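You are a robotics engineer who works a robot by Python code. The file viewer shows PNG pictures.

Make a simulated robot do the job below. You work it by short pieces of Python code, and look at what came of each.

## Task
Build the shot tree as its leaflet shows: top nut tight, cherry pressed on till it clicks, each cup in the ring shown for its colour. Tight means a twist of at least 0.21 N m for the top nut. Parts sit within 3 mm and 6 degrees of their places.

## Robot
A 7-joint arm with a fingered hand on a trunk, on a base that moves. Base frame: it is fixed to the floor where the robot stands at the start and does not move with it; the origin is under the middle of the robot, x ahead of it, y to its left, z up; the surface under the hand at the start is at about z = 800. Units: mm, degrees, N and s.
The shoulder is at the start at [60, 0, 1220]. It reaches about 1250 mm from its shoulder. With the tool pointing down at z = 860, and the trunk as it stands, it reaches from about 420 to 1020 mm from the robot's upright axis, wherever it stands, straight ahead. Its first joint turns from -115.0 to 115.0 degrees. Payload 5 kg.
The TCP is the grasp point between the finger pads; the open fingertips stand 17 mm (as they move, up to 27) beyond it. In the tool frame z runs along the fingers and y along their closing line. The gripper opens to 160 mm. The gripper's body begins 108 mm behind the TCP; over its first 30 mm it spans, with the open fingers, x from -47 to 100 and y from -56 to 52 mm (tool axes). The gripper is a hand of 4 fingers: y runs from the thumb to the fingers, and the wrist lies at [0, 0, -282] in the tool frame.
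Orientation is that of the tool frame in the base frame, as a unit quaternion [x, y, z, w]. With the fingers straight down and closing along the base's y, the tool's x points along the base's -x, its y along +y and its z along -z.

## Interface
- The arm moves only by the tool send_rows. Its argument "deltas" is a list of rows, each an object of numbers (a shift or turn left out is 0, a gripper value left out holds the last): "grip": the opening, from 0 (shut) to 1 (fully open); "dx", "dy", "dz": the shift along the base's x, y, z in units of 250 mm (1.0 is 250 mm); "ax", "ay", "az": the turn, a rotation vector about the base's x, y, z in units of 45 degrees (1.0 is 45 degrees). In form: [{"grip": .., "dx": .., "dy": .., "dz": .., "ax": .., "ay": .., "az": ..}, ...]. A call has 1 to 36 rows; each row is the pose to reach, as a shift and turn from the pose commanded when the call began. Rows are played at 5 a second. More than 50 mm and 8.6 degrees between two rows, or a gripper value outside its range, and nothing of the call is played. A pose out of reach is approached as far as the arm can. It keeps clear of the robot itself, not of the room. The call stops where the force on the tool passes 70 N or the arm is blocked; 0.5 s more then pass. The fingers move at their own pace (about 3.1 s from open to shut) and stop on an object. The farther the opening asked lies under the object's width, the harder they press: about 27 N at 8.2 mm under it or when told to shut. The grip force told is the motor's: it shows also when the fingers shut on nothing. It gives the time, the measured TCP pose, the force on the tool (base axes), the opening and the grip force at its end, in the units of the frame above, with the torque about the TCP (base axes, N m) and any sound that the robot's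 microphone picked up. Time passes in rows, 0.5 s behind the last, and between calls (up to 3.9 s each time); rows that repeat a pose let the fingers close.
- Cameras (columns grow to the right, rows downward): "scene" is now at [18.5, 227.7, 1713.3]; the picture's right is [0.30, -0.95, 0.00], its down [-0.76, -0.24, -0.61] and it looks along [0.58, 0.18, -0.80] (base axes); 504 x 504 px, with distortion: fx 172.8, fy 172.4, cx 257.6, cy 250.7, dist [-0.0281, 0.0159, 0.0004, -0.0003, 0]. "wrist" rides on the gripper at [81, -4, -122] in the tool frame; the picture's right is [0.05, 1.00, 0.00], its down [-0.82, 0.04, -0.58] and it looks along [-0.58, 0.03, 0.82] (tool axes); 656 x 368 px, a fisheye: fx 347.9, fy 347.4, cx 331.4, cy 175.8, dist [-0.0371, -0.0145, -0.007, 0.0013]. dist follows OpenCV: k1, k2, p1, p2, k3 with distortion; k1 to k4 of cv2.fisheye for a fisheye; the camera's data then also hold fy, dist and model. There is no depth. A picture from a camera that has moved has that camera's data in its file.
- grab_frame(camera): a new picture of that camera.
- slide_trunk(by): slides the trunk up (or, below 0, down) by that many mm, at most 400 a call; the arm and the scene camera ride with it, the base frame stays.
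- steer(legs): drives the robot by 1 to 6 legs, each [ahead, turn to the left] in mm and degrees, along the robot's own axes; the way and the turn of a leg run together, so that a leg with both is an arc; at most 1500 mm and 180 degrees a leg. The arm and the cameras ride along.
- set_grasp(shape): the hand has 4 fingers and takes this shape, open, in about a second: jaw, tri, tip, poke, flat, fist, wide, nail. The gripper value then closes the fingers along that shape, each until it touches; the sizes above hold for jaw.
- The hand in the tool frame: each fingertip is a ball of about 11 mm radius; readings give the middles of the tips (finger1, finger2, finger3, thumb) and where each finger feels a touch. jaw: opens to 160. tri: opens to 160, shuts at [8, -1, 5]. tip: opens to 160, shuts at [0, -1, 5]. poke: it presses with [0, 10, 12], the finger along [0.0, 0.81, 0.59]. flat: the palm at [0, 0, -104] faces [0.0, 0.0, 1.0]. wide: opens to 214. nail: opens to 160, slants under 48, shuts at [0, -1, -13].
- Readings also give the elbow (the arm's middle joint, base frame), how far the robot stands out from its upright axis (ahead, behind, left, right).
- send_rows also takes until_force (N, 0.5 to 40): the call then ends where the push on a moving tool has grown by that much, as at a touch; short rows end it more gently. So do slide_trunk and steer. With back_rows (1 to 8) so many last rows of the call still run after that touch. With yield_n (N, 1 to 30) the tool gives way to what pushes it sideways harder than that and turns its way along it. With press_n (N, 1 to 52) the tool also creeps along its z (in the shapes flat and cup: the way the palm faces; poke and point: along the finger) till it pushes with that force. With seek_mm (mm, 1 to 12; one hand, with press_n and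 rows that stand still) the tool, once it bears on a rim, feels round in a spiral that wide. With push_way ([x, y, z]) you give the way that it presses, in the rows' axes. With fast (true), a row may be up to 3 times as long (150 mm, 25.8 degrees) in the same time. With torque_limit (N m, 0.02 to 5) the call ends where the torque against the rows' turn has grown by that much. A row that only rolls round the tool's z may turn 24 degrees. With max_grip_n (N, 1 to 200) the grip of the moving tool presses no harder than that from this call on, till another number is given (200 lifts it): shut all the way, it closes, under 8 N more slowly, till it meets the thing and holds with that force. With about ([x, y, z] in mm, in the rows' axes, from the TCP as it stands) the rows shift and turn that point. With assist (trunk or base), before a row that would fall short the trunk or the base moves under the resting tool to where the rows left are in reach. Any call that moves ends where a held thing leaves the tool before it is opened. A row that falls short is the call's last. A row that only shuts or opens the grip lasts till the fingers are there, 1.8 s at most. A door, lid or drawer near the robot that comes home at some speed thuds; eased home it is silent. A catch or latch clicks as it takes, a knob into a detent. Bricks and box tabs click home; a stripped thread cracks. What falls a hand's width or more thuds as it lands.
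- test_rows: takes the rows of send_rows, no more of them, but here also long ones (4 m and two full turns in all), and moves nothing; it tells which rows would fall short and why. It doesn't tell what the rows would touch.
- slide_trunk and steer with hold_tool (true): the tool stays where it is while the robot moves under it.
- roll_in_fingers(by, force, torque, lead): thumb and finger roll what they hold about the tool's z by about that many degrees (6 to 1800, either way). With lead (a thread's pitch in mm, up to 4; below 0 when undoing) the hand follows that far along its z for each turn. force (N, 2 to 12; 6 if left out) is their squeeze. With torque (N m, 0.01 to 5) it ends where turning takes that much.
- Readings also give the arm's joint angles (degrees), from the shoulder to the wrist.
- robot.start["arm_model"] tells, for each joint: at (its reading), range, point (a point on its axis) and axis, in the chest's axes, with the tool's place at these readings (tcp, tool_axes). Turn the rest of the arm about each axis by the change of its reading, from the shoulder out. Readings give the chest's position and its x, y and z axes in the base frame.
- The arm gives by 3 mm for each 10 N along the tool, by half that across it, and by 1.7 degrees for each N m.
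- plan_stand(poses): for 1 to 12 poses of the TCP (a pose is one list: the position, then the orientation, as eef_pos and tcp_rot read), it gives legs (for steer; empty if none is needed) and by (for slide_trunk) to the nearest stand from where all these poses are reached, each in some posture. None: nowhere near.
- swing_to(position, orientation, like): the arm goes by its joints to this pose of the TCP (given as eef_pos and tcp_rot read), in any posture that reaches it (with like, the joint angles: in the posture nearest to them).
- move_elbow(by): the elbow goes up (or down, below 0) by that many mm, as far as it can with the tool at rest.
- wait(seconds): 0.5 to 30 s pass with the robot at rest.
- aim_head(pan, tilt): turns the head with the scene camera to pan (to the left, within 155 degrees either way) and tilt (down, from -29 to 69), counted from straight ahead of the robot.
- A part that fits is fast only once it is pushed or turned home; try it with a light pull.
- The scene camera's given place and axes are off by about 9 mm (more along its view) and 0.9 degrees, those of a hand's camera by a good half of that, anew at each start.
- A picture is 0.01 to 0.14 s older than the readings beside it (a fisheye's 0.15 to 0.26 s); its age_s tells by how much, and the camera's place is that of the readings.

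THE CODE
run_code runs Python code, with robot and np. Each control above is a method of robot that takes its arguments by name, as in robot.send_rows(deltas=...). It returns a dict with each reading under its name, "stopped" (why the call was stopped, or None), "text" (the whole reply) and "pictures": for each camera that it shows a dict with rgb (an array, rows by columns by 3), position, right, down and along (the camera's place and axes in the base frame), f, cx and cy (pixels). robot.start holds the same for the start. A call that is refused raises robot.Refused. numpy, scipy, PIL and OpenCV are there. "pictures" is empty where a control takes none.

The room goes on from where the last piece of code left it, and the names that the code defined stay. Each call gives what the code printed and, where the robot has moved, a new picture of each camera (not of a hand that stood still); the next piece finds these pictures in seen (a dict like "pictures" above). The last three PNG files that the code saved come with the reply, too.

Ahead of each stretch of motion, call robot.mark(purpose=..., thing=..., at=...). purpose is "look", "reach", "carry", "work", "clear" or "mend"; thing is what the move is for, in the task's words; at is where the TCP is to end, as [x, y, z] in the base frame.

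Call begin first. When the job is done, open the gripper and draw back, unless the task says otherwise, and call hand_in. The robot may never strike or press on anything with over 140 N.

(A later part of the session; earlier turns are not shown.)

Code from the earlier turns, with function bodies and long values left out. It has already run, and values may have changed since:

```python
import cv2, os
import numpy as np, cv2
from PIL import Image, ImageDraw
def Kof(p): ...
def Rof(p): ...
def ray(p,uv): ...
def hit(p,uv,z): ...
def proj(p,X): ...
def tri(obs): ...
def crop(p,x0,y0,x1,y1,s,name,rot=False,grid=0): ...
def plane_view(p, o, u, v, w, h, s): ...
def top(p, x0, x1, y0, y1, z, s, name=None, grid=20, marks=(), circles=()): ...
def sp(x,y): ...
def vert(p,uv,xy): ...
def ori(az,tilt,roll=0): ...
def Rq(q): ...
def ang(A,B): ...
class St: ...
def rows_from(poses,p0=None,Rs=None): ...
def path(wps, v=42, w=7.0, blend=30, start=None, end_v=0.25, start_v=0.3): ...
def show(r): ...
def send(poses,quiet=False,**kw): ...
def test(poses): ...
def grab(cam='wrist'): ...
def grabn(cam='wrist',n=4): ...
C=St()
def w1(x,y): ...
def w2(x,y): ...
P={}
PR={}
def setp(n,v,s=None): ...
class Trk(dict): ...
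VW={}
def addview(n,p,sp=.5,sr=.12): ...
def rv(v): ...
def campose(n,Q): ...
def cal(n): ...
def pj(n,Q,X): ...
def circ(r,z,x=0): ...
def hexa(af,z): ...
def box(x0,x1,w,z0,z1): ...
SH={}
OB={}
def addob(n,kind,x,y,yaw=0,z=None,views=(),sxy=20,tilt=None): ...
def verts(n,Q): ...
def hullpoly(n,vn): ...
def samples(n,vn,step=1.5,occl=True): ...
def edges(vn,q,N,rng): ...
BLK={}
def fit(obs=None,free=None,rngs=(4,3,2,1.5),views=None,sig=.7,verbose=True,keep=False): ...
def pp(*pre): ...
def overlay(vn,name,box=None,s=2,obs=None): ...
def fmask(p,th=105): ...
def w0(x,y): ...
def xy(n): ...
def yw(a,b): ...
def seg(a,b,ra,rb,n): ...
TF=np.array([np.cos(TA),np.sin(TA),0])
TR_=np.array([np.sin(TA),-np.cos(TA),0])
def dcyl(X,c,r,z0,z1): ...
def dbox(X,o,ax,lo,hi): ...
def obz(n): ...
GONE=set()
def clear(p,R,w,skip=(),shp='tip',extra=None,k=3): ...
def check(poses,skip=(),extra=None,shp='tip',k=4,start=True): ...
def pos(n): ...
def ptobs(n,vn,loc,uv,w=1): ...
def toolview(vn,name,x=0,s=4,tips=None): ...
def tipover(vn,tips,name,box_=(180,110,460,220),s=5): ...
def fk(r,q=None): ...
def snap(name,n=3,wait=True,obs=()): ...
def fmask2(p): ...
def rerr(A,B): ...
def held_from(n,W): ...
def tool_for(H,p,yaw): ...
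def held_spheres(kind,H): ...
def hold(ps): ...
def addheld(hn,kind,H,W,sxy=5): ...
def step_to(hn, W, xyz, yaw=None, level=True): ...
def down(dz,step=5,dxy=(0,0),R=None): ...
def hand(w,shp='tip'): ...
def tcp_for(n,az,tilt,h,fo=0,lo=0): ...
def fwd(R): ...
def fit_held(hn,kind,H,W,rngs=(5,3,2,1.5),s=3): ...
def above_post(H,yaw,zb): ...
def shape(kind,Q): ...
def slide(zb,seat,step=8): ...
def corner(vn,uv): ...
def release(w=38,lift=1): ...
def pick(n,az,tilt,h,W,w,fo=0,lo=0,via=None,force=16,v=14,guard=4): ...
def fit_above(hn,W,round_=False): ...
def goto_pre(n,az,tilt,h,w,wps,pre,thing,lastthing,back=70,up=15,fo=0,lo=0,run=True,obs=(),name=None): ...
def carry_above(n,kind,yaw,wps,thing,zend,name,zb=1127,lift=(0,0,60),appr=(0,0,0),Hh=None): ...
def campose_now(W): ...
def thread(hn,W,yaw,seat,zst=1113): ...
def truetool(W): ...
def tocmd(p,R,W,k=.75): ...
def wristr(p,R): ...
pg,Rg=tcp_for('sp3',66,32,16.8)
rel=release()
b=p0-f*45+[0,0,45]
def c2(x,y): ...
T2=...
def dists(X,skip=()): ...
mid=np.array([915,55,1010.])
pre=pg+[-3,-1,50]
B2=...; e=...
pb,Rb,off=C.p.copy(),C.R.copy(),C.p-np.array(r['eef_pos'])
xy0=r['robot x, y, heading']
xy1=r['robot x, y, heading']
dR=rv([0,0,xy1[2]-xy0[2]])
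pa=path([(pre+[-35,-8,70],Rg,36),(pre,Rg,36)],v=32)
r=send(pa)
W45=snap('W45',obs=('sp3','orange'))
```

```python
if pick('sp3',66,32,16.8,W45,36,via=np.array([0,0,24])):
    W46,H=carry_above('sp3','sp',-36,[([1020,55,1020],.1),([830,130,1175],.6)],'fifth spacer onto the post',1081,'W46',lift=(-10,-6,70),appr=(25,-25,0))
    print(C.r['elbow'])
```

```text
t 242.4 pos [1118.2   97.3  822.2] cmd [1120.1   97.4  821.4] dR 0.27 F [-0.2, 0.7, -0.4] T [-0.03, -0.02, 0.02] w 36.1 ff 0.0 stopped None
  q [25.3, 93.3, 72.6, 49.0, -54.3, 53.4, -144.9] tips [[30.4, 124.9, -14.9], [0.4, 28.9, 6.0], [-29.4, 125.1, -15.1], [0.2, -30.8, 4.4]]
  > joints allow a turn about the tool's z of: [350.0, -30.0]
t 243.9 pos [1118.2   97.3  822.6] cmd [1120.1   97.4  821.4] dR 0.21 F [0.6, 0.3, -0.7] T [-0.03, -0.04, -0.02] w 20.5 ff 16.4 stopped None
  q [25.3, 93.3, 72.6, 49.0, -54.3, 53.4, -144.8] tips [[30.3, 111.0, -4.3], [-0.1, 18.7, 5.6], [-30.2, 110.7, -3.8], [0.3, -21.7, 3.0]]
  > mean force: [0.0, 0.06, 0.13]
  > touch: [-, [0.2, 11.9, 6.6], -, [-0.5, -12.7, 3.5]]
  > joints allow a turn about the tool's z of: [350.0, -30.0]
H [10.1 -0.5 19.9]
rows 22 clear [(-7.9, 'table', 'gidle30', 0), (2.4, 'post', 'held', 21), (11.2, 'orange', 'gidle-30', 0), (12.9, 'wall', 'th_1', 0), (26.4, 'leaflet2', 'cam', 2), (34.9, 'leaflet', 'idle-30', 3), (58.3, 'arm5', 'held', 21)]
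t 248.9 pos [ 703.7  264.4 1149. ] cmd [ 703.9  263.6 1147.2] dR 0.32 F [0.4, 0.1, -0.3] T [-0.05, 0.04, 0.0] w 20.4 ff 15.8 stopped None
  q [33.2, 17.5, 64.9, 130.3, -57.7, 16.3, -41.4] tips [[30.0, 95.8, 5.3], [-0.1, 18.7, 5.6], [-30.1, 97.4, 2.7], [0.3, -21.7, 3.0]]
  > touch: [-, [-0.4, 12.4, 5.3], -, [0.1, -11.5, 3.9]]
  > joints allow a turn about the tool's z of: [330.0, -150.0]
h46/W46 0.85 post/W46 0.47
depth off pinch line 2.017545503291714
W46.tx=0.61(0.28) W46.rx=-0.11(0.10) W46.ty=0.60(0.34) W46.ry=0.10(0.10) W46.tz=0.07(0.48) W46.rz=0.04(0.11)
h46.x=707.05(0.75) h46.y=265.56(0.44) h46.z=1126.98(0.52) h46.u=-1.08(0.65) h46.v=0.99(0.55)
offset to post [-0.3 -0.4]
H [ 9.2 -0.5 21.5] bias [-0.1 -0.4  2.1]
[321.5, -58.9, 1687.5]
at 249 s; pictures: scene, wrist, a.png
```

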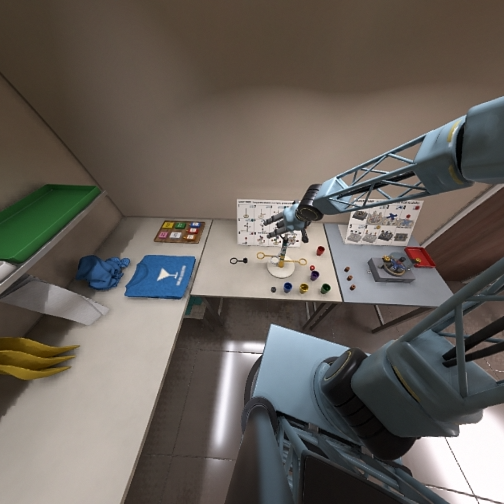

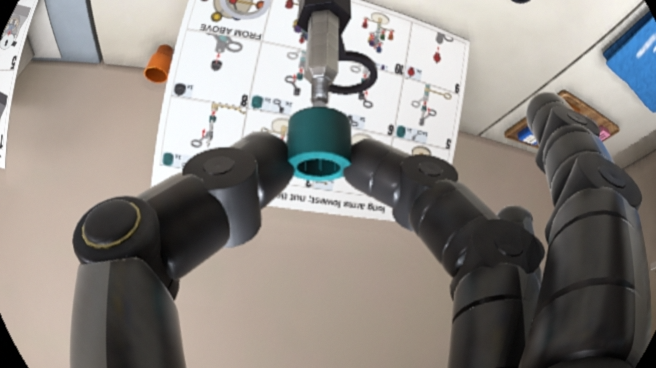

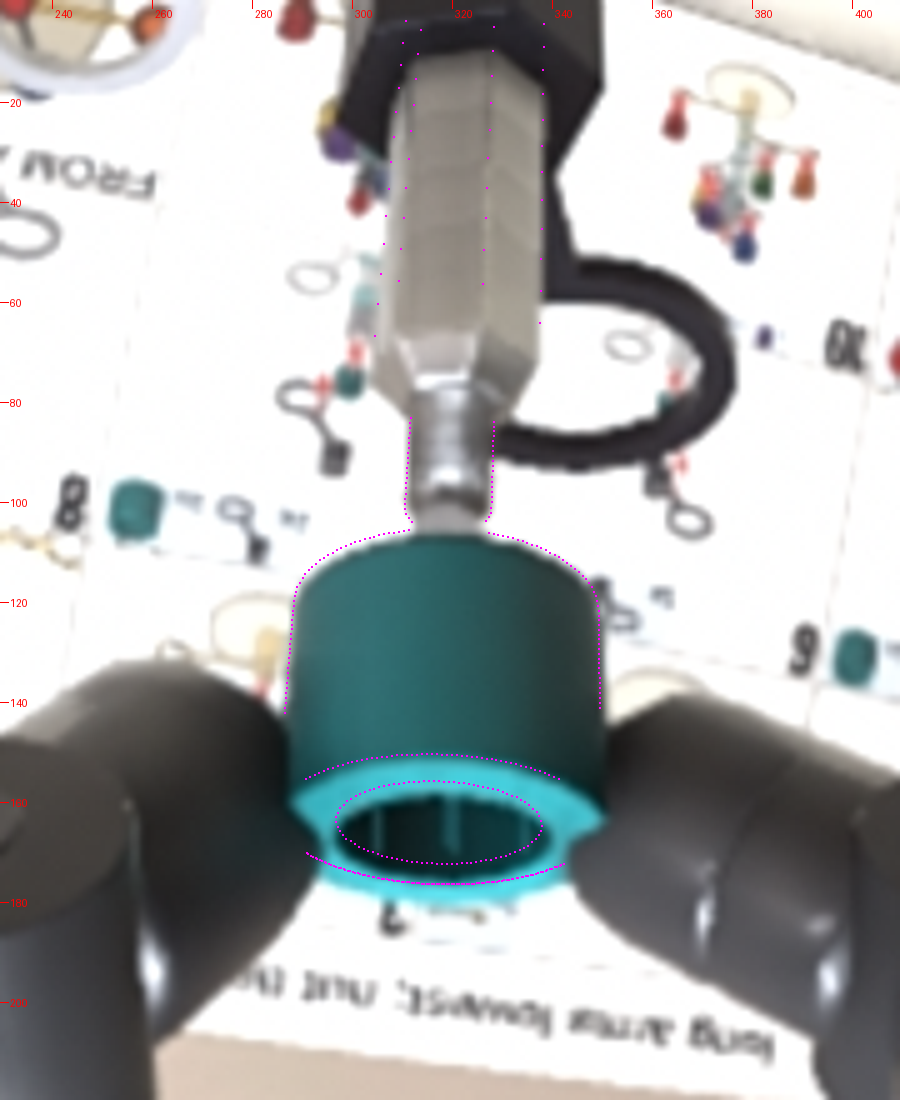

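```python
def resid(hn,vn):
    f,w,t=BLK[hn,vn];return np.sqrt(np.sum((w*f(P))**2)/np.sum(w*w))
def refit(hn,W,round_):
    keys=[k for k in P if k.startswith(hn+'.')];base={k:P[k] for k in keys};best=None;f=fwd(W['R'])
    for dz in(0,1.5,-1.5,3,-3):
      for df in(0,-2):
        P.update(base);P[hn+'.z']+=dz;P[hn+'.x']+=df*f[0];P[hn+'.y']+=df*f[1]
        fit([hn],rngs=(3,2,1.5),free=lambda k:k.startswith(hn+'.'),verbose=False)
        fn,w,t=BLK[hn,W['name']];sc=np.sum(w*np.exp(-(fn(P)/.6)**2))
        if best is None or sc>best[0]: best=(sc,{k:P[k] for k in keys})
    P.update(best[1]);return fit_above(hn,W,round_)
H=refit('h46',W46,True);print(H[0]);overlay('W46','b.png',(230,0,410,220),5)
if resid('h46','W46')<1.6:
    r=thread('h46',W46,None,1061.8)
    W47=snap('W47');addheld('h47','sp',H,W47,2);print(pos('h47'),C.r['elbow'])
    overlay('W47','a.png',s=2,obs=['h47','arm5'])
```

```text
h46/W46 0.42 post/W46 0.48
depth off pinch line -1.318507578767919
W46.tx=0.61(0.28) W46.rx=-0.10(0.11) W46.ty=0.59(0.35) W46.ry=0.10(0.10) W46.tz=0.19(0.48) W46.rz=0.04(0.11)
h46.x=705.59(0.64) h46.y=264.95(0.39) h46.z=1129.21(0.46) h46.u=-0.11(0.53) h46.v=-0.52(0.47)
offset to post [1.2 0.2]
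[ 9.4 -0.3 18.7]
short by [-0.7 -1.2 -0.3] [-0.   0.8  0.3]
t 253.0 pos [ 704.8  263.7 1095.5] cmd [ 704.8  263.7 1095.5] dR 0.00 F [1.8, 0.8, 0.0] T [0.02, -0.05, -0.01] w 20.4 ff 15.6 stopped None
  q [17.4, 19.1, 46.8, 132.0, -75.7, 10.5, -23.3] tips [[30.0, 95.8, 5.3], [-0.1, 18.7, 5.6], [-30.1, 97.4, 2.7], [0.3, -21.7, 3.0]]
  > touch: [-, [0.0, 12.1, 6.4], -, [-0.1, -12.1, 4.2]]
  > joints allow a turn about the tool's z of: [340.0, -150.0]
t 253.6 pos [ 705.   264.1 1089. ] cmd [ 705.   264.1 1089. ] dR 0.00 F [1.6, 0.9, -1.2] T [0.02, 0.0, 0.01] w 20.4 ff 16.4 stopped None
  q [15.0, 19.3, 44.2, 132.2, -79.5, 9.8, -19.4] tips [[30.0, 95.8, 5.3], [-0.1, 18.7, 5.6], [-30.1, 97.4, 2.7], [0.3, -21.7, 3.0]]
  > touch: [-, [0.0, 12.4, 6.0], -, [0.3, -11.8, 4.1]]
  > joints allow a turn about the tool's z of: [340.0, -150.0]
t 255.2 pos [ 704.9  264.  1081.8] cmd [ 704.9  264.  1081.8] dR 0.00 F [0.5, -0.2, 3.5] T [-0.01, -0.02, 0.0] w 20.4 ff 16.1 stopped stopped in row 5: the force on the tool changed by as much as was asked; the commanded pose now lies on the row's line, as far along as the tool got
  q [11.9, 19.7, 40.8, 132.5, -86.7, 8.8, -12.1] tips [[30.0, 95.8, 5.3], [-0.1, 18.7, 5.6], [-30.1, 97.4, 2.7], [0.3, -21.7, 3.0]]
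  > touch: [-, [-0.1, 12.3, 6.0], -, [0.5, -11.9, 3.3]]
  > joints allow a turn about the tool's z of: [350.0, -160.0]
  > stopped in row 5: the force on the tool changed by as much as was asked; the commanded pose now lies on the row's line, as far along as the tool got
went 13.700000000000045 bottom at 1062.27885113342 expected 1061.8
[ 706.8  266.  1061.1] [362.6, -13.2, 1676.3]
at 256 s; pictures: scene, wrist, b.png, a.png
```

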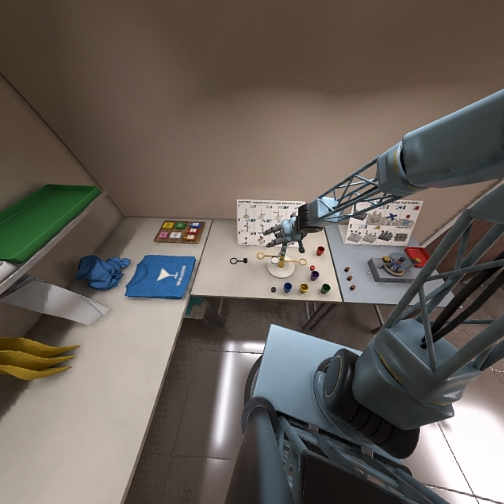

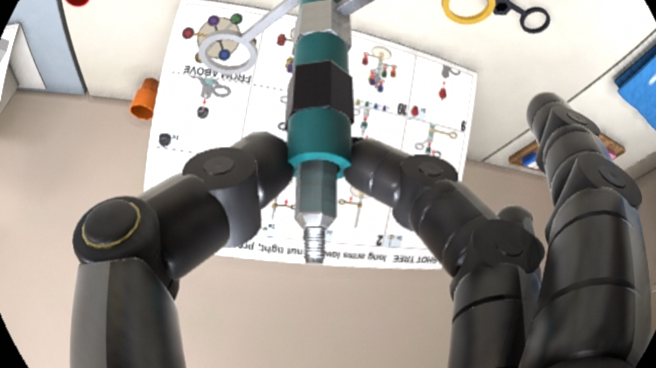

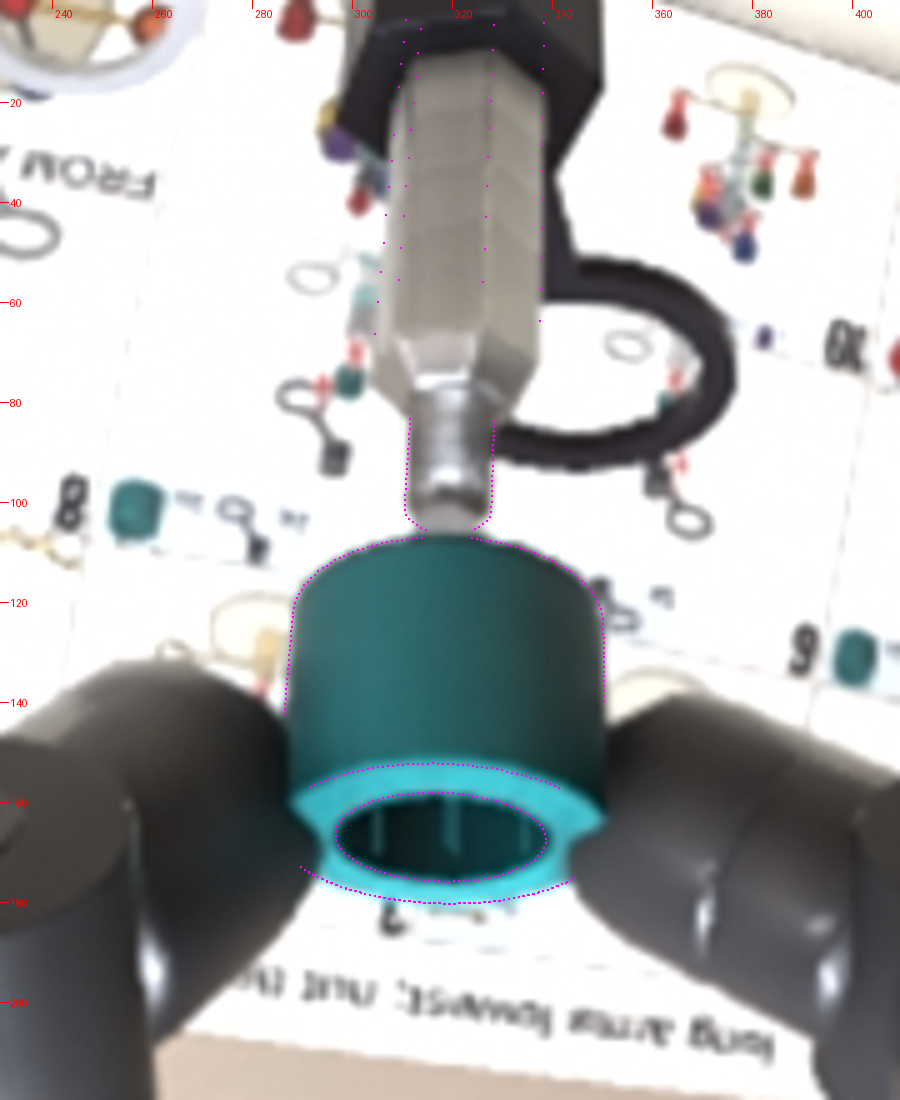

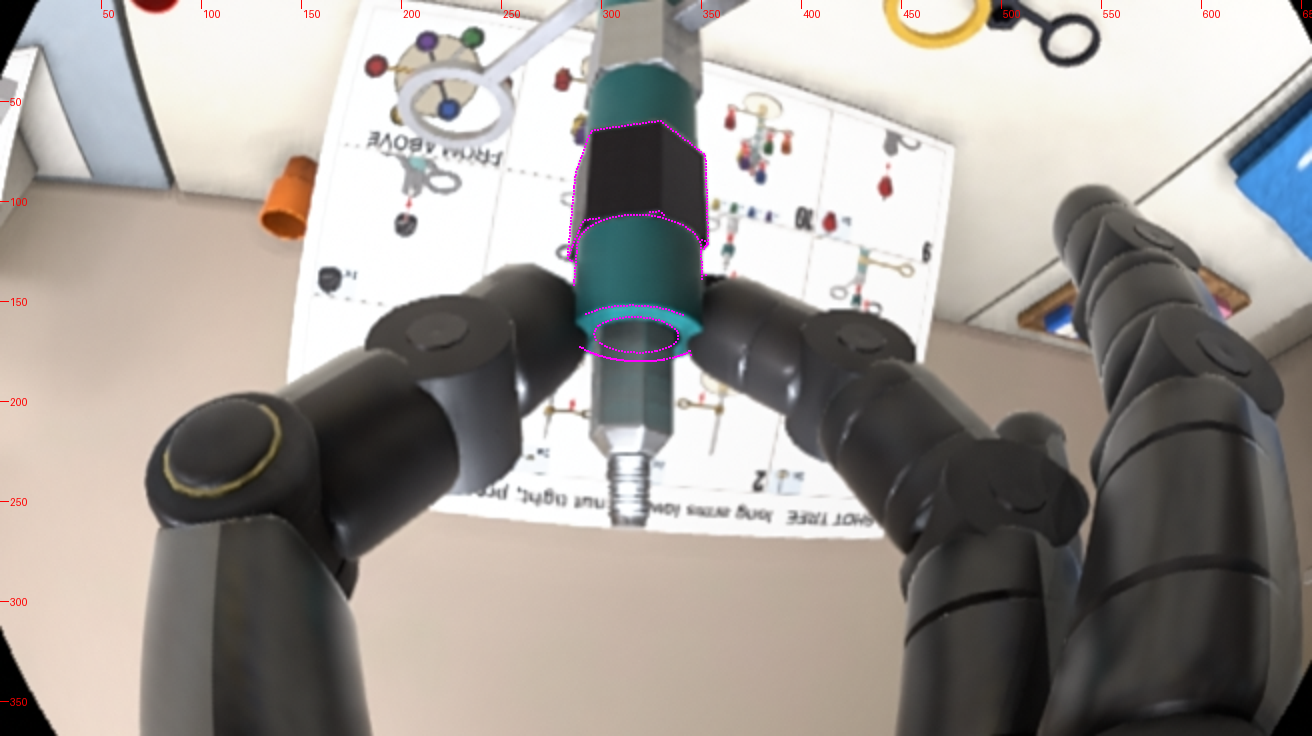

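```python
addob('s5','sp',P['post.x'],P['post.y'],z=(1061.7,1))
for n in('h46','h47'): OB[n]['views']=[]
az=P['bA.a']-150
args=('bA',az,30,18,37,[([630,420,1130],(5,31)),([640,520,960],(-40,30))],-ori(az,30)[:,2]*50,'second short (black) arm','fifth spacer')
goto_pre(*args,back=50,up=45,run=False)
```

```text
rows 20 clear [(1.2, 's5', 'f2_0', 0), (6.2, 'post', 'f2_0', 0), (7.7, 'arm5', 'f2_0', 0), (30.5, 's4', 'f2_0', 0), (33.3, 'bA', 'f2_0', 19)]
rows 16 clear [(24.6, 'post', 'th_0', 0), (33.3, 'bA', 'f2_0', 14), (37.7, 's5', 'th_0', 0), (49.4, 'table', 'f2_0', 14), (50.6, 'leaflet', 'idle-30', 14)]
every row is in reach
fingertips at the last pose, as now bent (base frame): [[712.0, 590.0, 847.0], [676.0, 518.0, 861.0], [750.0, 556.0, 879.0], [646.0, 491.0, 864.0]]
rows 6 clear [(5.0, 'bA', 'th_0', 4), (6.1, 'table', 'f2_0', 4), (19.1, 'leaflet', 'idle-30', 4), (67.9, 'arm2', 'th_1', 4)]
at 256 s; pictures: scene, wrist
```

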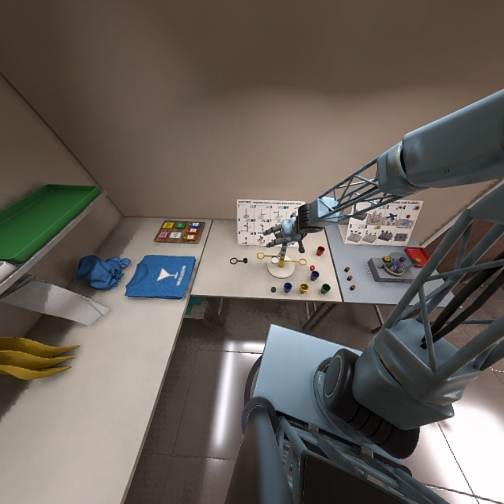

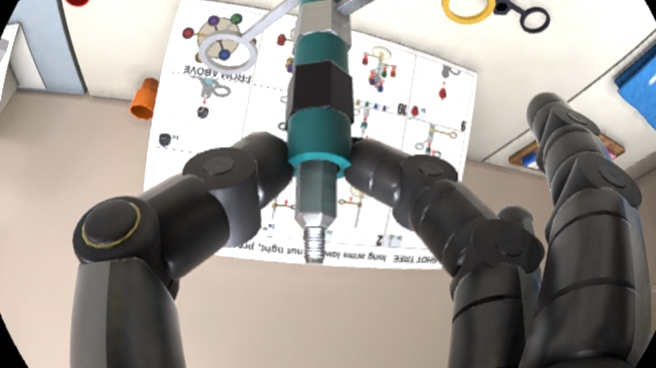

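```python
W48=goto_pre(*args,back=56,up=48,name='W48',obs=('arm2',))
```

```text
rows 20 clear [(1.2, 's5', 'f2_0', 0), (6.2, 'post', 'f2_0', 0), (7.7, 'arm5', 'f2_0', 0), (30.5, 's4', 'f2_0', 0), (33.3, 'bA', 'f2_0', 19)]
rows 16 clear [(29.6, 'post', 'th_0', 0), (33.3, 'bA', 'f2_0', 14), (42.2, 's5', 'th_0', 0), (49.4, 'table', 'f2_0', 14), (50.6, 'leaflet', 'idle-30', 14)]
every row is in reach
fingertips at the last pose, as now bent (base frame): [[712.0, 590.0, 847.0], [676.0, 518.0, 861.0], [750.0, 556.0, 879.0], [646.0, 491.0, 864.0]]
rows 6 clear [(5.0, 'bA', 'th_0', 4), (6.1, 'table', 'f2_0', 4), (19.1, 'leaflet', 'idle-30', 4), (67.9, 'arm2', 'th_1', 4)]
t 261.7 pos [661.  505.4 865. ] cmd [660.2 506.9 867.3] dR 0.30 F [0.3, -0.3, 0.2] T [0.01, 0.01, 0.0] w 36.9 ff 0.1 stopped None
  q [-34.3, 60.9, 33.1, 91.0, -68.3, 66.3, 58.5] tips [[30.8, 124.7, -13.8], [-0.5, 28.9, 5.8], [-31.2, 124.0, -14.9], [0.3, -31.2, 3.6]]
  > joints allow a turn about the tool's z of: [200.0, -230.0]
bA/W48 0.34 arm2/W48 0.45
W48.tx=0.28(0.36) W48.rx=0.10(0.09) W48.ty=-0.36(0.32) W48.ry=0.06(0.10) W48.tz=-0.25(0.41) W48.rz=0.05(0.09)
bA.x=678.46(0.31) bA.y=486.00(0.31) bA.a=103.92(0.13)
bias [ 0.  -0.2 -0.7] [-0.1 -0.1  0.3] [521.0, 277.0, 1430.9]
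at 262 s; pictures: scene, wrist, a.png
```

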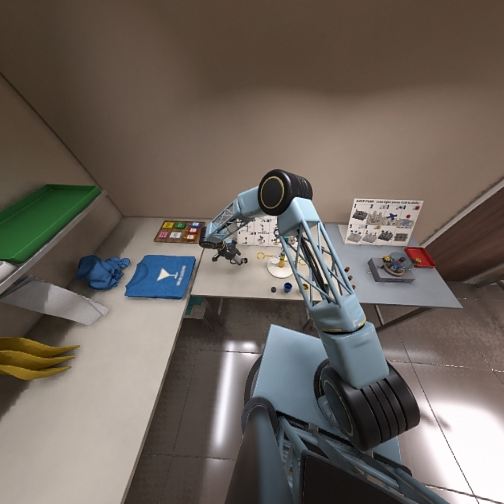

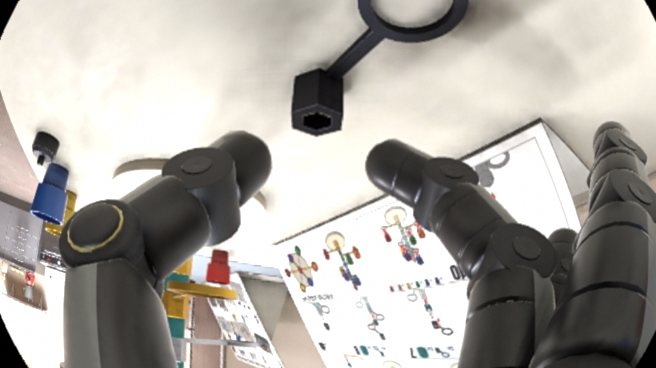

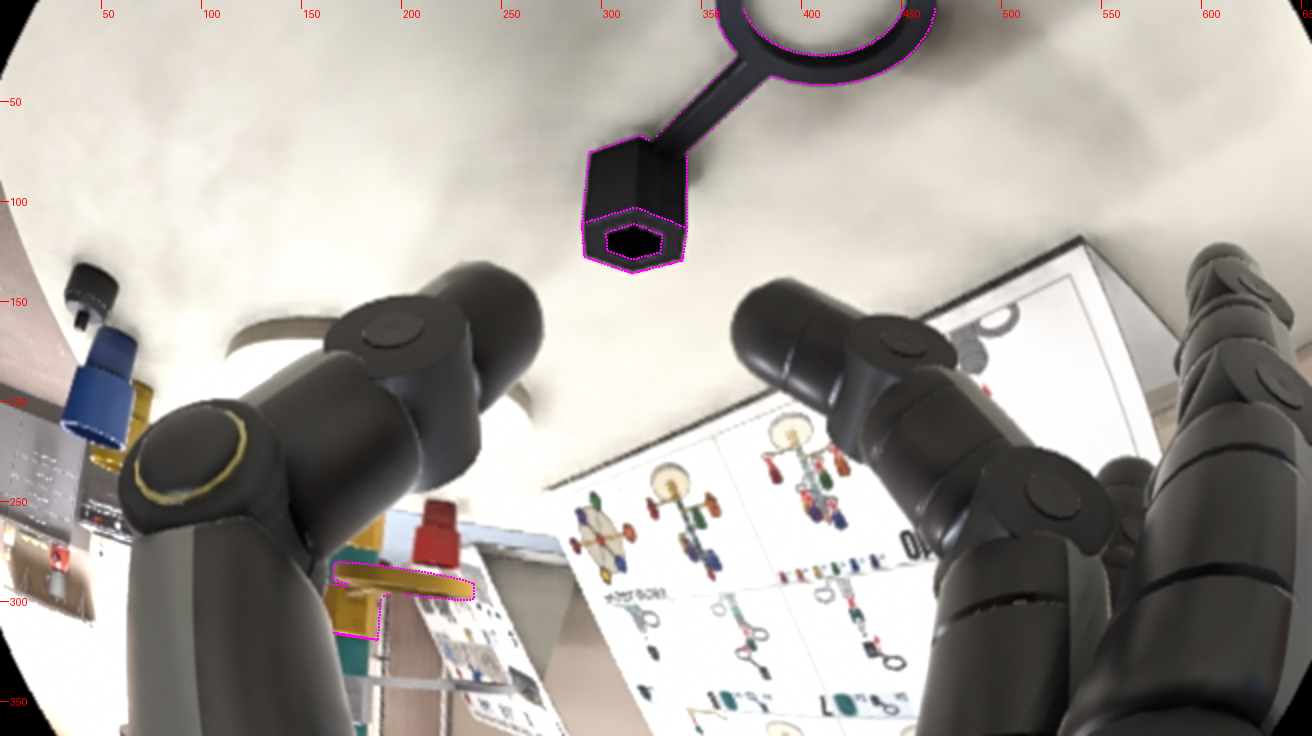

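```python
az=P['bA.a']-150
if pick('bA',az,30,18,W48,37):
    W49,H=carry_above('bA','blak',-135.6,[([660,470,1100],.25),([680,360,1185],.75)],'second short (black) arm onto the post',1104,'W49',lift=(-8,5,70),appr=(-5,20,4))
    H=refit('h49',W49,False);print(C.r['elbow'])
    W49['rgb0']=W49['rgb'];W49['rgb']=(255*(W49['rgb']/255.)**.55).astype(np.uint8);overlay('W49','a.png',(230,0,530,220),4);W49['rgb']=W49['rgb0']
```

```text
t 264.7 pos [677.1 489.2 824.1] cmd [677.5 488.2 825.1] dR 0.47 F [1.0, -0.4, -0.2] T [-0.01, -0.05, 0.02] w 36.9 ff 0.0 stopped None
  q [-33.9, 63.8, 30.6, 90.3, -70.2, 63.4, 59.4] tips [[30.8, 124.7, -13.8], [-0.5, 28.9, 5.8], [-31.2, 124.0, -14.9], [0.3, -31.2, 3.6]]
  > joints allow a turn about the tool's z of: [200.0, -230.0]
t 266.3 pos [677.1 489.2 824. ] cmd [677.5 488.2 825.1] dR 0.47 F [-0.3, -1.0, 0.0] T [-0.02, 0.03, -0.03] w 21.7 ff 15.6 stopped None
  q [-33.9, 63.8, 30.6, 90.3, -70.2, 63.3, 59.4] tips [[29.7, 110.9, -4.1], [0.0, 20.5, 5.9], [-29.5, 111.5, -4.7], [0.0, -23.5, 4.3]]
  > mean force: [0.11, 0.05, 0.14]
  > touch: [-, [0.3, 12.3, 6.0], -, [-0.2, -14.1, 4.4]]
  > joints allow a turn about the tool's z of: [200.0, -230.0]
H [ 9.4 -2.6 20.8]
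rows 26 clear [(-3.3, 'table', 'gidle30', 0), (2.3, 'post', 'held', 25), (21.9, 'leaflet', 'idle-30', 0), (38.3, 's5', 'held', 25), (52.8, 'arm2', 'th_0', 3), (58.3, 'arm5', 'held', 25), (82.6, 's4', 'held', 25)]
t 271.9 pos [ 706.3  262.6 1145.5] cmd [ 704.8  262.1 1147.7] dR 0.23 F [-1.0, 0.1, 0.0] T [0.03, 0.0, 0.0] w 21.7 ff 15.5 stopped None
  q [47.9, 47.8, 85.0, 121.5, -44.9, 36.3, -106.3] tips [[29.9, 97.9, 4.3], [0.0, 20.5, 5.9], [-29.8, 94.4, 4.5], [0.0, -23.5, 4.3]]
  > touch: [-, [-0.2, 11.8, 5.6], -, [-0.5, -13.9, 3.2]]
  > joints allow a turn about the tool's z of: [360.0, -80.0]
h49/W49 0.33 post/W49 0.44
W49.tx=0.15(0.28) W49.rx=-0.01(0.12) W49.ty=0.04(0.49) W49.ry=0.02(0.10) W49.tz=0.11(0.48) W49.rz=0.00(0.12)
h49.x=707.98(0.23) h49.y=264.85(0.55) h49.a=-135.35(0.26) h49.z=1124.71(0.58) h49.u=0.67(0.59) h49.v=-0.93(0.40)
offset to post [-1.2  0.1]
H [ 8.3 -1.  20.7] bias [ 1.5 -0.4 -0.9]
h49/W49 0.34 post/W49 0.44
W49.tx=0.15(0.28) W49.rx=-0.01(0.12) W49.ty=0.04(0.49) W49.ry=0.02(0.10) W49.tz=0.12(0.48) W49.rz=0.00(0.12)
h49.x=707.98(0.23) h49.y=264.85(0.55) h49.a=-135.34(0.26) h49.z=1124.71(0.58) h49.u=0.64(0.59) h49.v=-0.93(0.40)
offset to post [-1.2  0.1]
[445.1, -248.0, 1553.9]
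at 272 s; pictures: scene, wrist, a.png
```

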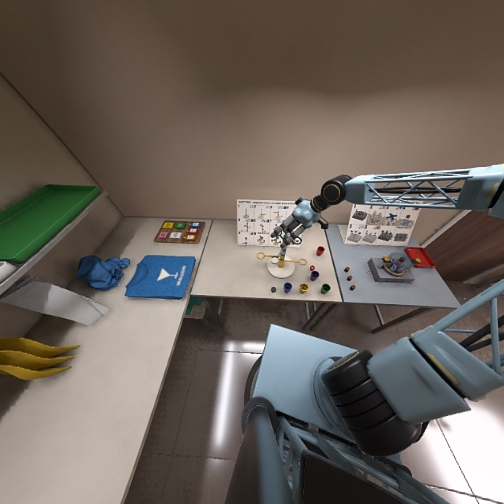

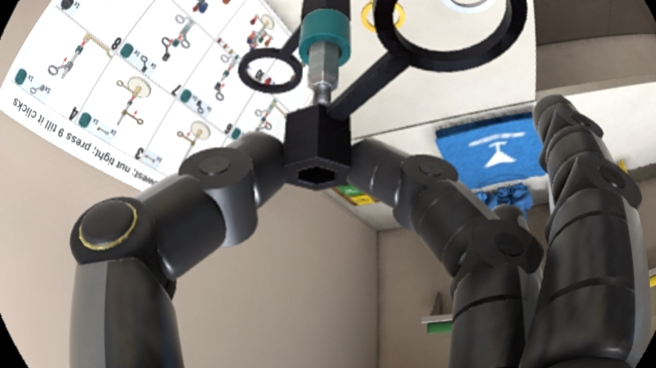

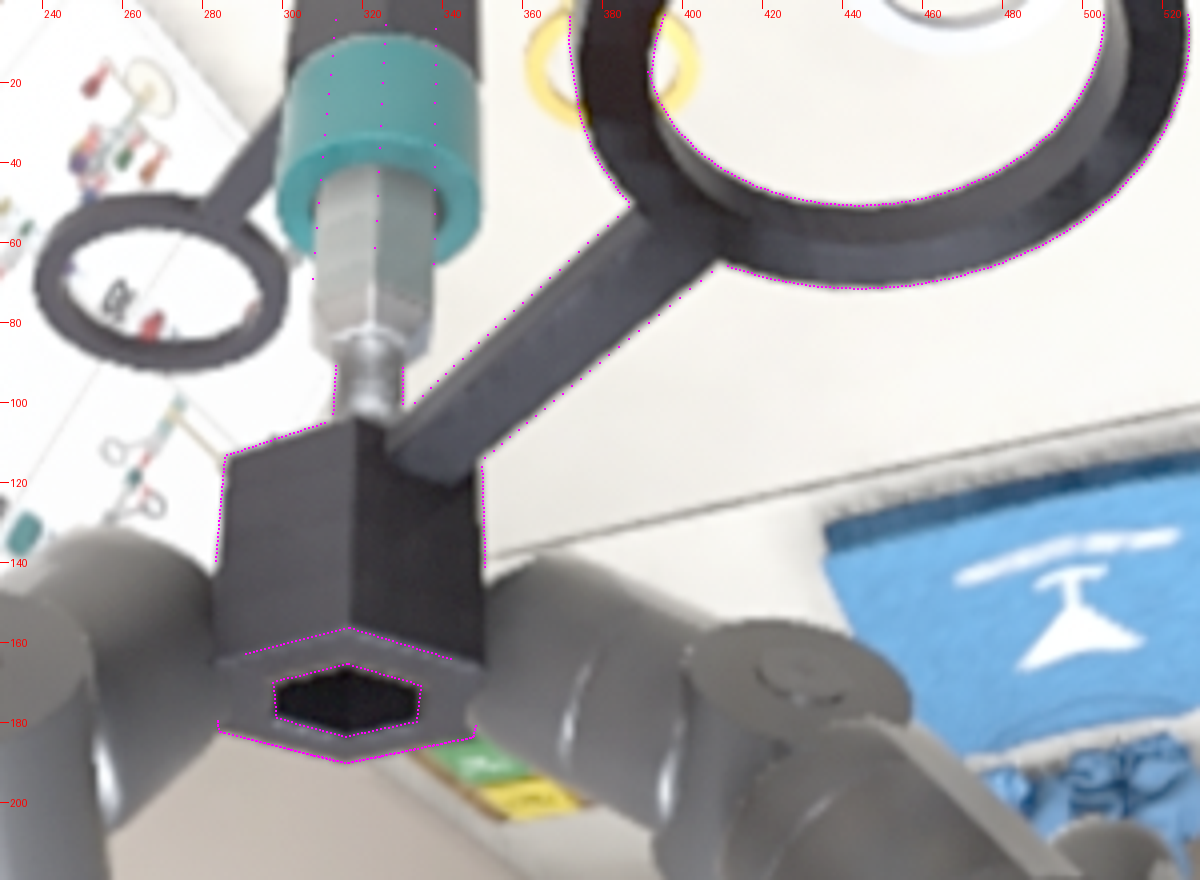

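```python
r=thread('h49',W49,-135.6,1081.7)
W50=snap('W50');addheld('h50','blak',H,W50,2);print(pos('h50'),P['h50.a'],C.r['elbow'])
overlay('W50','b.png',s=2,obs=['h50','arm5'])
GONE.discard('arm6');setp('arm6.z',1081.7,1)
for n in('h49','h50'): OB[n]['views']=[]
print(tri([(cal('W48'),[45,145]),(cal('W0'),[611.5,42]),(cal('W21'),[581,-3])]))
ims=[np.array(crop(VW[v],x-25,max(0,y-25),x+25,max(0,y-25)+50,8,'t.png',grid=10)) for v,x,y in(('W48',45,148),('W0',610,42),('W1',518,5))]
Image.fromarray((255*(np.concatenate(ims,1)/255.)**.6).astype(np.uint8)).save('a.png');os.remove('t.png')
```

```text
short by [ 0.8 -2.  -0.8] [ 1.4  0.6 -0. ]
t 275.1 pos [ 704.6  262.8 1109.9] cmd [ 704.6  262.8 1109.9] dR 0.00 F [1.4, -0.3, 0.0] T [0.0, 0.04, -0.04] w 21.7 ff 16.0 stopped None
  q [45.3, 48.2, 80.6, 122.4, -47.1, 33.9, -105.2] tips [[29.9, 97.9, 4.3], [0.0, 20.5, 5.9], [-29.8, 94.4, 4.5], [0.0, -23.5, 4.3]]
  > touch: [-, [0.3, 12.0, 6.1], -, [-0.1, -14.3, 4.0]]
  > joints allow a turn about the tool's z of: [360.0, -80.0]
t 276.6 pos [ 704.3  262.5 1102.7] cmd [ 704.3  262.5 1102.7] dR 0.00 F [0.2, -0.4, -0.3] T [-0.01, 0.01, -0.04] w 20.7 ff 15.8 stopped stopped in row 5: the force on the tool changed by as much as was asked; the commanded pose now lies on the row's line, as far along as the tool got
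  q [44.6, 48.4, 79.3, 122.7, -47.8, 32.9, -104.8] tips [[29.9, 97.9, 4.3], [0.6, 17.2, 4.1], [-29.8, 94.4, 4.5], [0.3, -22.1, 3.2]]
  > touch: [-, [-0.4, 10.6, 5.2], -, [-0.2, -14.6, 3.2]]
  > joints allow a turn about the tool's z of: [360.0, -80.0]
  > stopped in row 5: the force on the tool changed by as much as was asked; the commanded pose now lies on the row's line, as far along as the tool got
went 7.2000000000000455 bottom at 1082.133137910397 expected 1081.7
[ 707.   266.7 1081.4] -135.3845091114236 [463.6, -237.4, 1543.9]
(array([539.6, 274.6, 810.1]), [array([-1.1, -0.4]), array([2.5, 1.1]), array([-3.7, -7.8])])
at 277 s; pictures: scene, wrist, b.png, a.png
```

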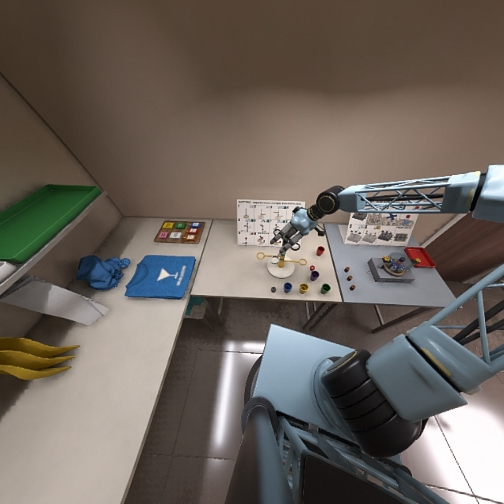

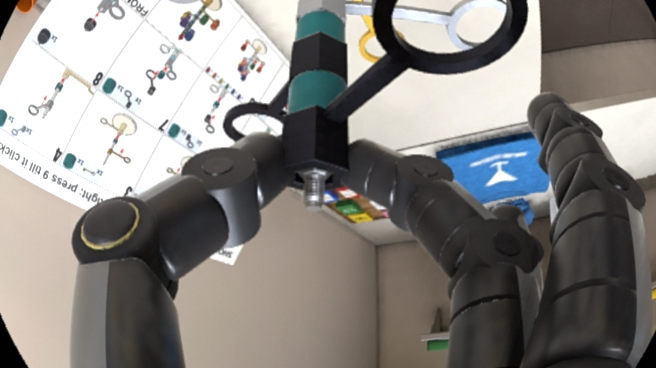

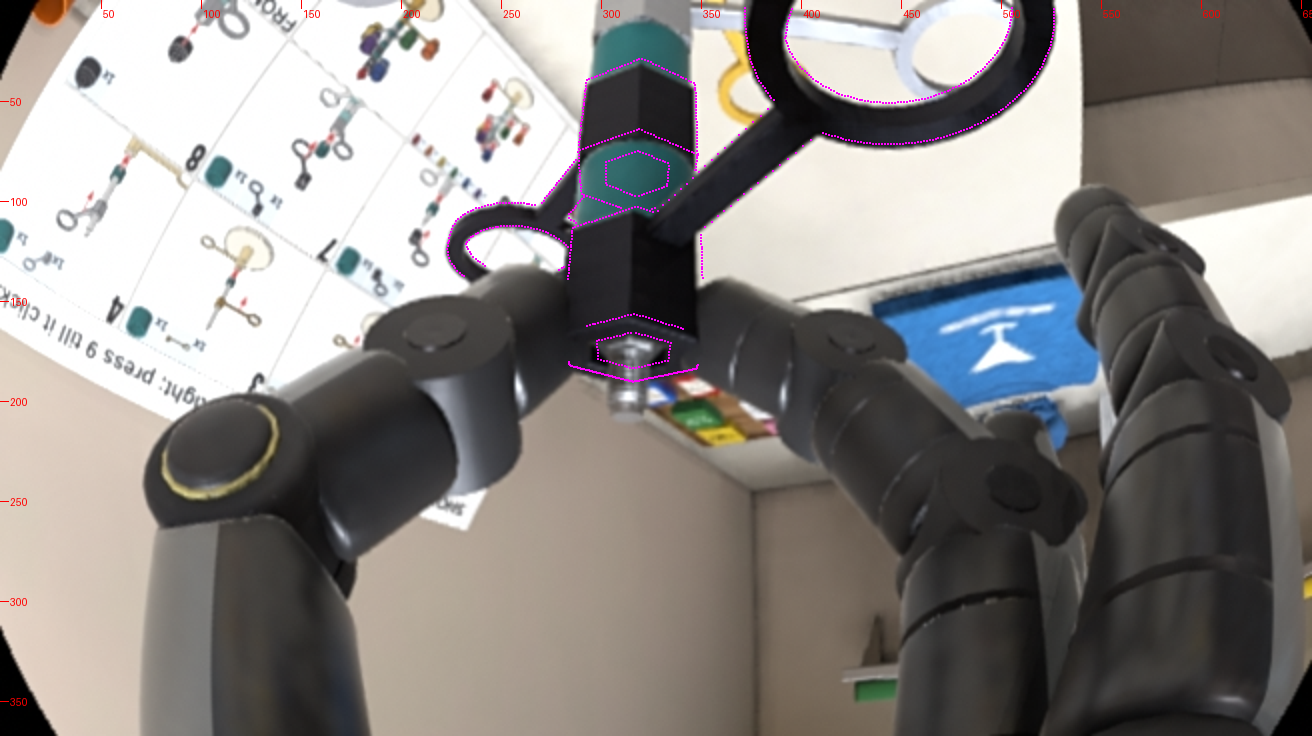

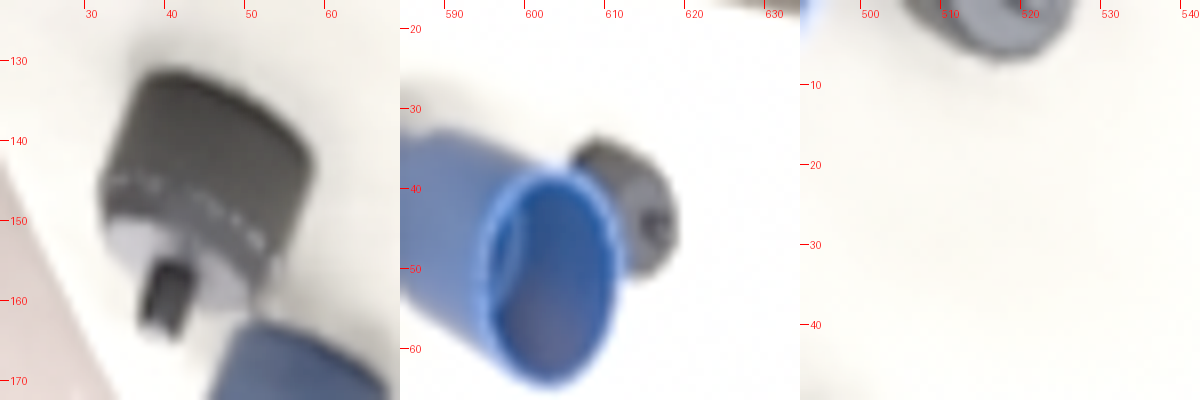

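```python
SH['nut']=lambda Q:[('h',np.r_[circ(Q['nut.r'],0),circ(Q['nut.r'],Q['nut.h']),circ(Q['nut.r2'],Q['nut.h2'])]),('h',np.r_[circ(Q['peg.r'],Q['nut.h2']),circ(Q['peg.r'],Q['peg.h'])])]
setp('nut.r',14,2);setp('nut.h',12,3);setp('nut.r2',10.5,2);setp('nut.h2',17,3);setp('peg.r',3,1);setp('peg.h',26,3)
X=hit(cal('W48'),[45.5,142],P['tab.z']+8);X0=hit(cal('W0'),[615.5,44],P['tab.z']+20);print(X,X0)
addob('nut','nut',*((X+X0)/2)[:2],views=['W48','W0','W1']);OB['blue']['views'].append('W48')
fit(['nut'],rngs=(4,3,2,1.5),free=lambda k:k.split('.')[0] in('nut','peg'));pp('nut','peg')
overlay('W48','a.png',(10,110,90,190),8,obs=['nut'])
res=[]
for t in(0,5,10,15):
  for az in range(-180,180,6):
    p,R=tcp_for('nut',az,t,15);c=clear(p,R,38,skip=('nut','table'),shp='grip',k=3)
    res.append((c[0][0],t,az,c))
for t in(0,5,10,15):
  for x in sorted([x for x in res if x[1]==t],reverse=True)[:5]: print(x[1:])
S5=grabn('scene',6);crop(S5,255,160,375,270,9,'b.png',grid=10)
```

```text
[541.1 281.5 809.7] [539.6 266.4 821.7]
nut/W48 0.35 nut/W0 0.14 nut/W1 0.18
nut.r=14.33(0.19) nut.h=13.39(0.75) nut.x=540.76(0.16) nut.y=269.85(0.40) nut.a=0.94(7.91) nut.r2=11.04(0.91) nut.h2=17.92(0.66)
peg.r=3.42(0.50) peg.h=24.80(0.58)
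(0, 132, [(-1.8, 'arm4', 'wrist'), (19.6, 'blue', 'gidle30'), (43.1, 'arm6', 'wrist')])
(0, 126, [(-1.8, 'arm4', 'wrist'), (26.7, 'blue', 'gidle30'), (43.2, 'arm6', 'wrist')])
(0, 120, [(-1.8, 'arm4', 'wrist'), (33.4, 'blue', 'gidle30'), (40.8, 'post', 'th_0')])
(0, 114, [(-1.8, 'arm4', 'wrist'), (38.6, 'post', 'th_0'), (40.0, 'blue', 'gidle30')])
(0, 108, [(-1.8, 'arm4', 'wrist'), (36.7, 'post', 'th_0'), (43.4, 'arm6', 'wrist')])
(5, -18, [(6.5, 'arm4', 'palm'), (9.2, 'blue', 'th_1'), (41.7, 'post', 'gidle-30')])
(5, 54, [(6.0, 'arm4', 'palm'), (7.8, 'blue', 'th_1'), (42.9, 'post', 'th_0')])
(5, -12, [(3.6, 'blue', 'th_1'), (10.4, 'arm4', 'palm'), (51.9, 'post', 'gidle-30')])
(5, -24, [(3.2, 'arm4', 'palm'), (14.9, 'blue', 'th_1'), (31.4, 'post', 'gidle-30')])
(5, 60, [(2.5, 'arm4', 'palm'), (13.5, 'blue', 'th_1'), (40.4, 'post', 'th_0')])
(10, -24, [(15.7, 'arm4', 'palm'), (18.5, 'blue', 'th_1'), (32.1, 'post', 'gidle-30')])
(10, -18, [(13.0, 'blue', 'th_1'), (19.8, 'arm4', 'palm'), (42.3, 'post', 'gidle-30')])
(10, -30, [(11.9, 'arm4', 'palm'), (22.1, 'post', 'gidle-30'), (23.5, 'blue', 'th_1')])
(10, 66, [(10.8, 'arm4', 'palm'), (15.2, 'blue', 'th_1'), (38.8, 'post', 'th_0')])
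(10, 60, [(9.4, 'blue', 'th_1'), (14.9, 'arm4', 'palm'), (41.1, 'post', 'th_0')])
(15, -30, [(23.4, 'post', 'gidle-30'), (24.7, 'blue', 'th_0'), (25.6, 'arm4', 'palm')])
(15, -24, [(21.0, 'blue', 'th_0'), (29.9, 'arm4', 'palm'), (33.2, 'post', 'gidle-30')])
(15, 72, [(17.0, 'blue', 'th_1'), (20.1, 'arm4', 'palm'), (37.3, 'post', 'th_0')])
(15, -18, [(16.3, 'blue', 'th_1'), (34.2, 'arm4', 'palm'), (43.3, 'post', 'gidle-30')])
(15, 78, [(15.8, 'arm4', 'palm'), (22.9, 'blue', 'th_1'), (35.6, 'post', 'th_0')])
at 277 s; pictures: a.png, b.png
```

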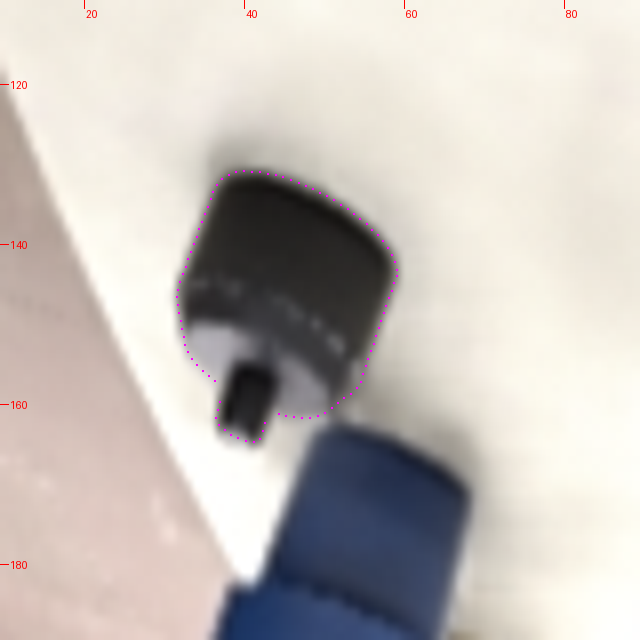

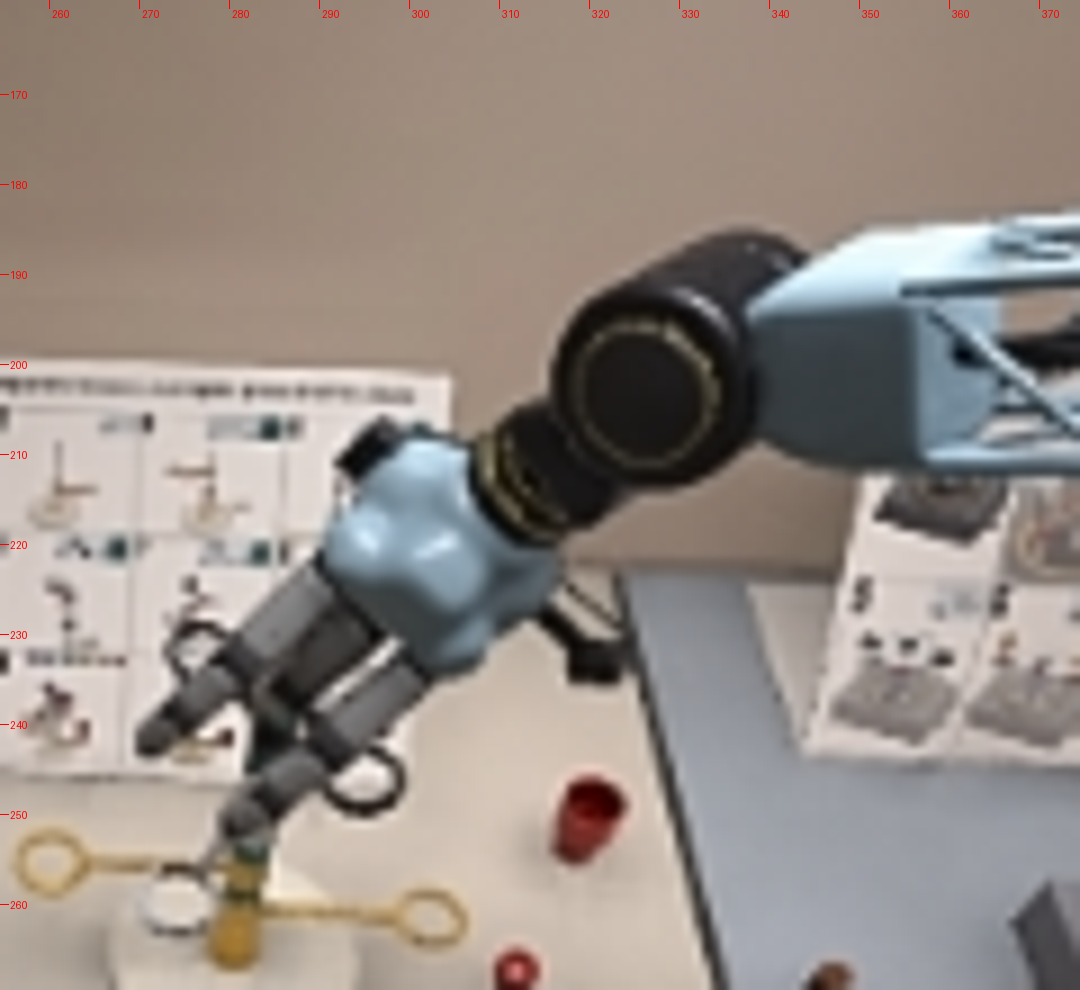

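```python
_hand1=hand
def hand(w,shp='tip'):
    S,N=_hand1(w,shp);k=np.array([n not in('wrist','palm') for n in N]);S=S[k];N=[n for n,a in zip(N,k) if a]
    pal=np.array([[x,y,z,10] for x in np.linspace(-40,40,6) for y in np.linspace(-46,42,6) for z in(-114,-135,-157)])
    nk=np.r_[seg([0,0,-175],[0,0,-235],40,40,4),[[0,0,-282,68]]]
    return np.r_[S,pal,nk],N+['palm']*len(pal)+['wrist']*len(nk)
for t,az in((8,-22),(10,-20),(10,-24),(12,-22),(10,62),(12,64)):
    p,R=tcp_for('nut',az,t,15);print(t,az,clear(p,R,38,skip=('nut','table'),shp='grip',k=3))
args=('nut',-23,11,15,39,[([640,170,1190],(45,24)),([500,230,1150],(0,14)),([490,285,1000],(-23,11)),([505,287,915],(-23,11))],np.array([-18,9,48.]),'top nut','second short (black) arm')
goto_pre(*args,back=30,up=50,run=False)
```

```text
8 -22 [(9.7, 'arm4', 'palm'), (15.3, 'blue', 'th_1'), (35.2, 'post', 'gidle-30')]
10 -20 [(14.9, 'blue', 'th_1'), (15.8, 'arm4', 'palm'), (38.9, 'post', 'gidle-30')]
10 -24 [(13.2, 'arm4', 'palm'), (18.5, 'blue', 'th_1'), (32.1, 'post', 'gidle-30')]
12 -22 [(18.0, 'blue', 'th_1'), (19.8, 'arm4', 'palm'), (35.9, 'post', 'gidle-30')]
10 62 [(11.1, 'arm4', 'palm'), (11.3, 'blue', 'th_1'), (40.3, 'post', 'th_0')]
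12 64 [(11.6, 'blue', 'th_1'), (14.8, 'arm4', 'palm'), (39.7, 'post', 'th_0')]
rows 24 clear [(-0.7, 'arm6', 'th_0', 0), (5.9, 'post', 'th_0', 0), (9.9, 's5', 'th_0', 0), (26.4, 'arm4', 'palm', 23), (27.3, 'arm5', 'f2_0', 0)]
rows 20 clear [(26.4, 'arm4', 'palm', 18), (32.8, 'nut', 'f2_0', 18), (39.8, 'blue', 'th_0', 18), (48.6, 'arm2', 'idle-30', 18), (50.9, 'post', 'th_0', 0)]
every row is in reach
fingertips at the last pose, as now bent (base frame): [[533.0, 378.0, 858.0], [530.0, 296.0, 864.0], [587.0, 355.0, 871.0], [514.0, 260.0, 866.0]]
rows 7 clear [(3.0, 'table', 'f2_0', 5), (5.0, 'nut', 'th_0', 3), (16.4, 'arm4', 'palm', 5), (18.2, 'blue', 'th_1', 5)]
at 277 s; pictures: scene, wrist
```

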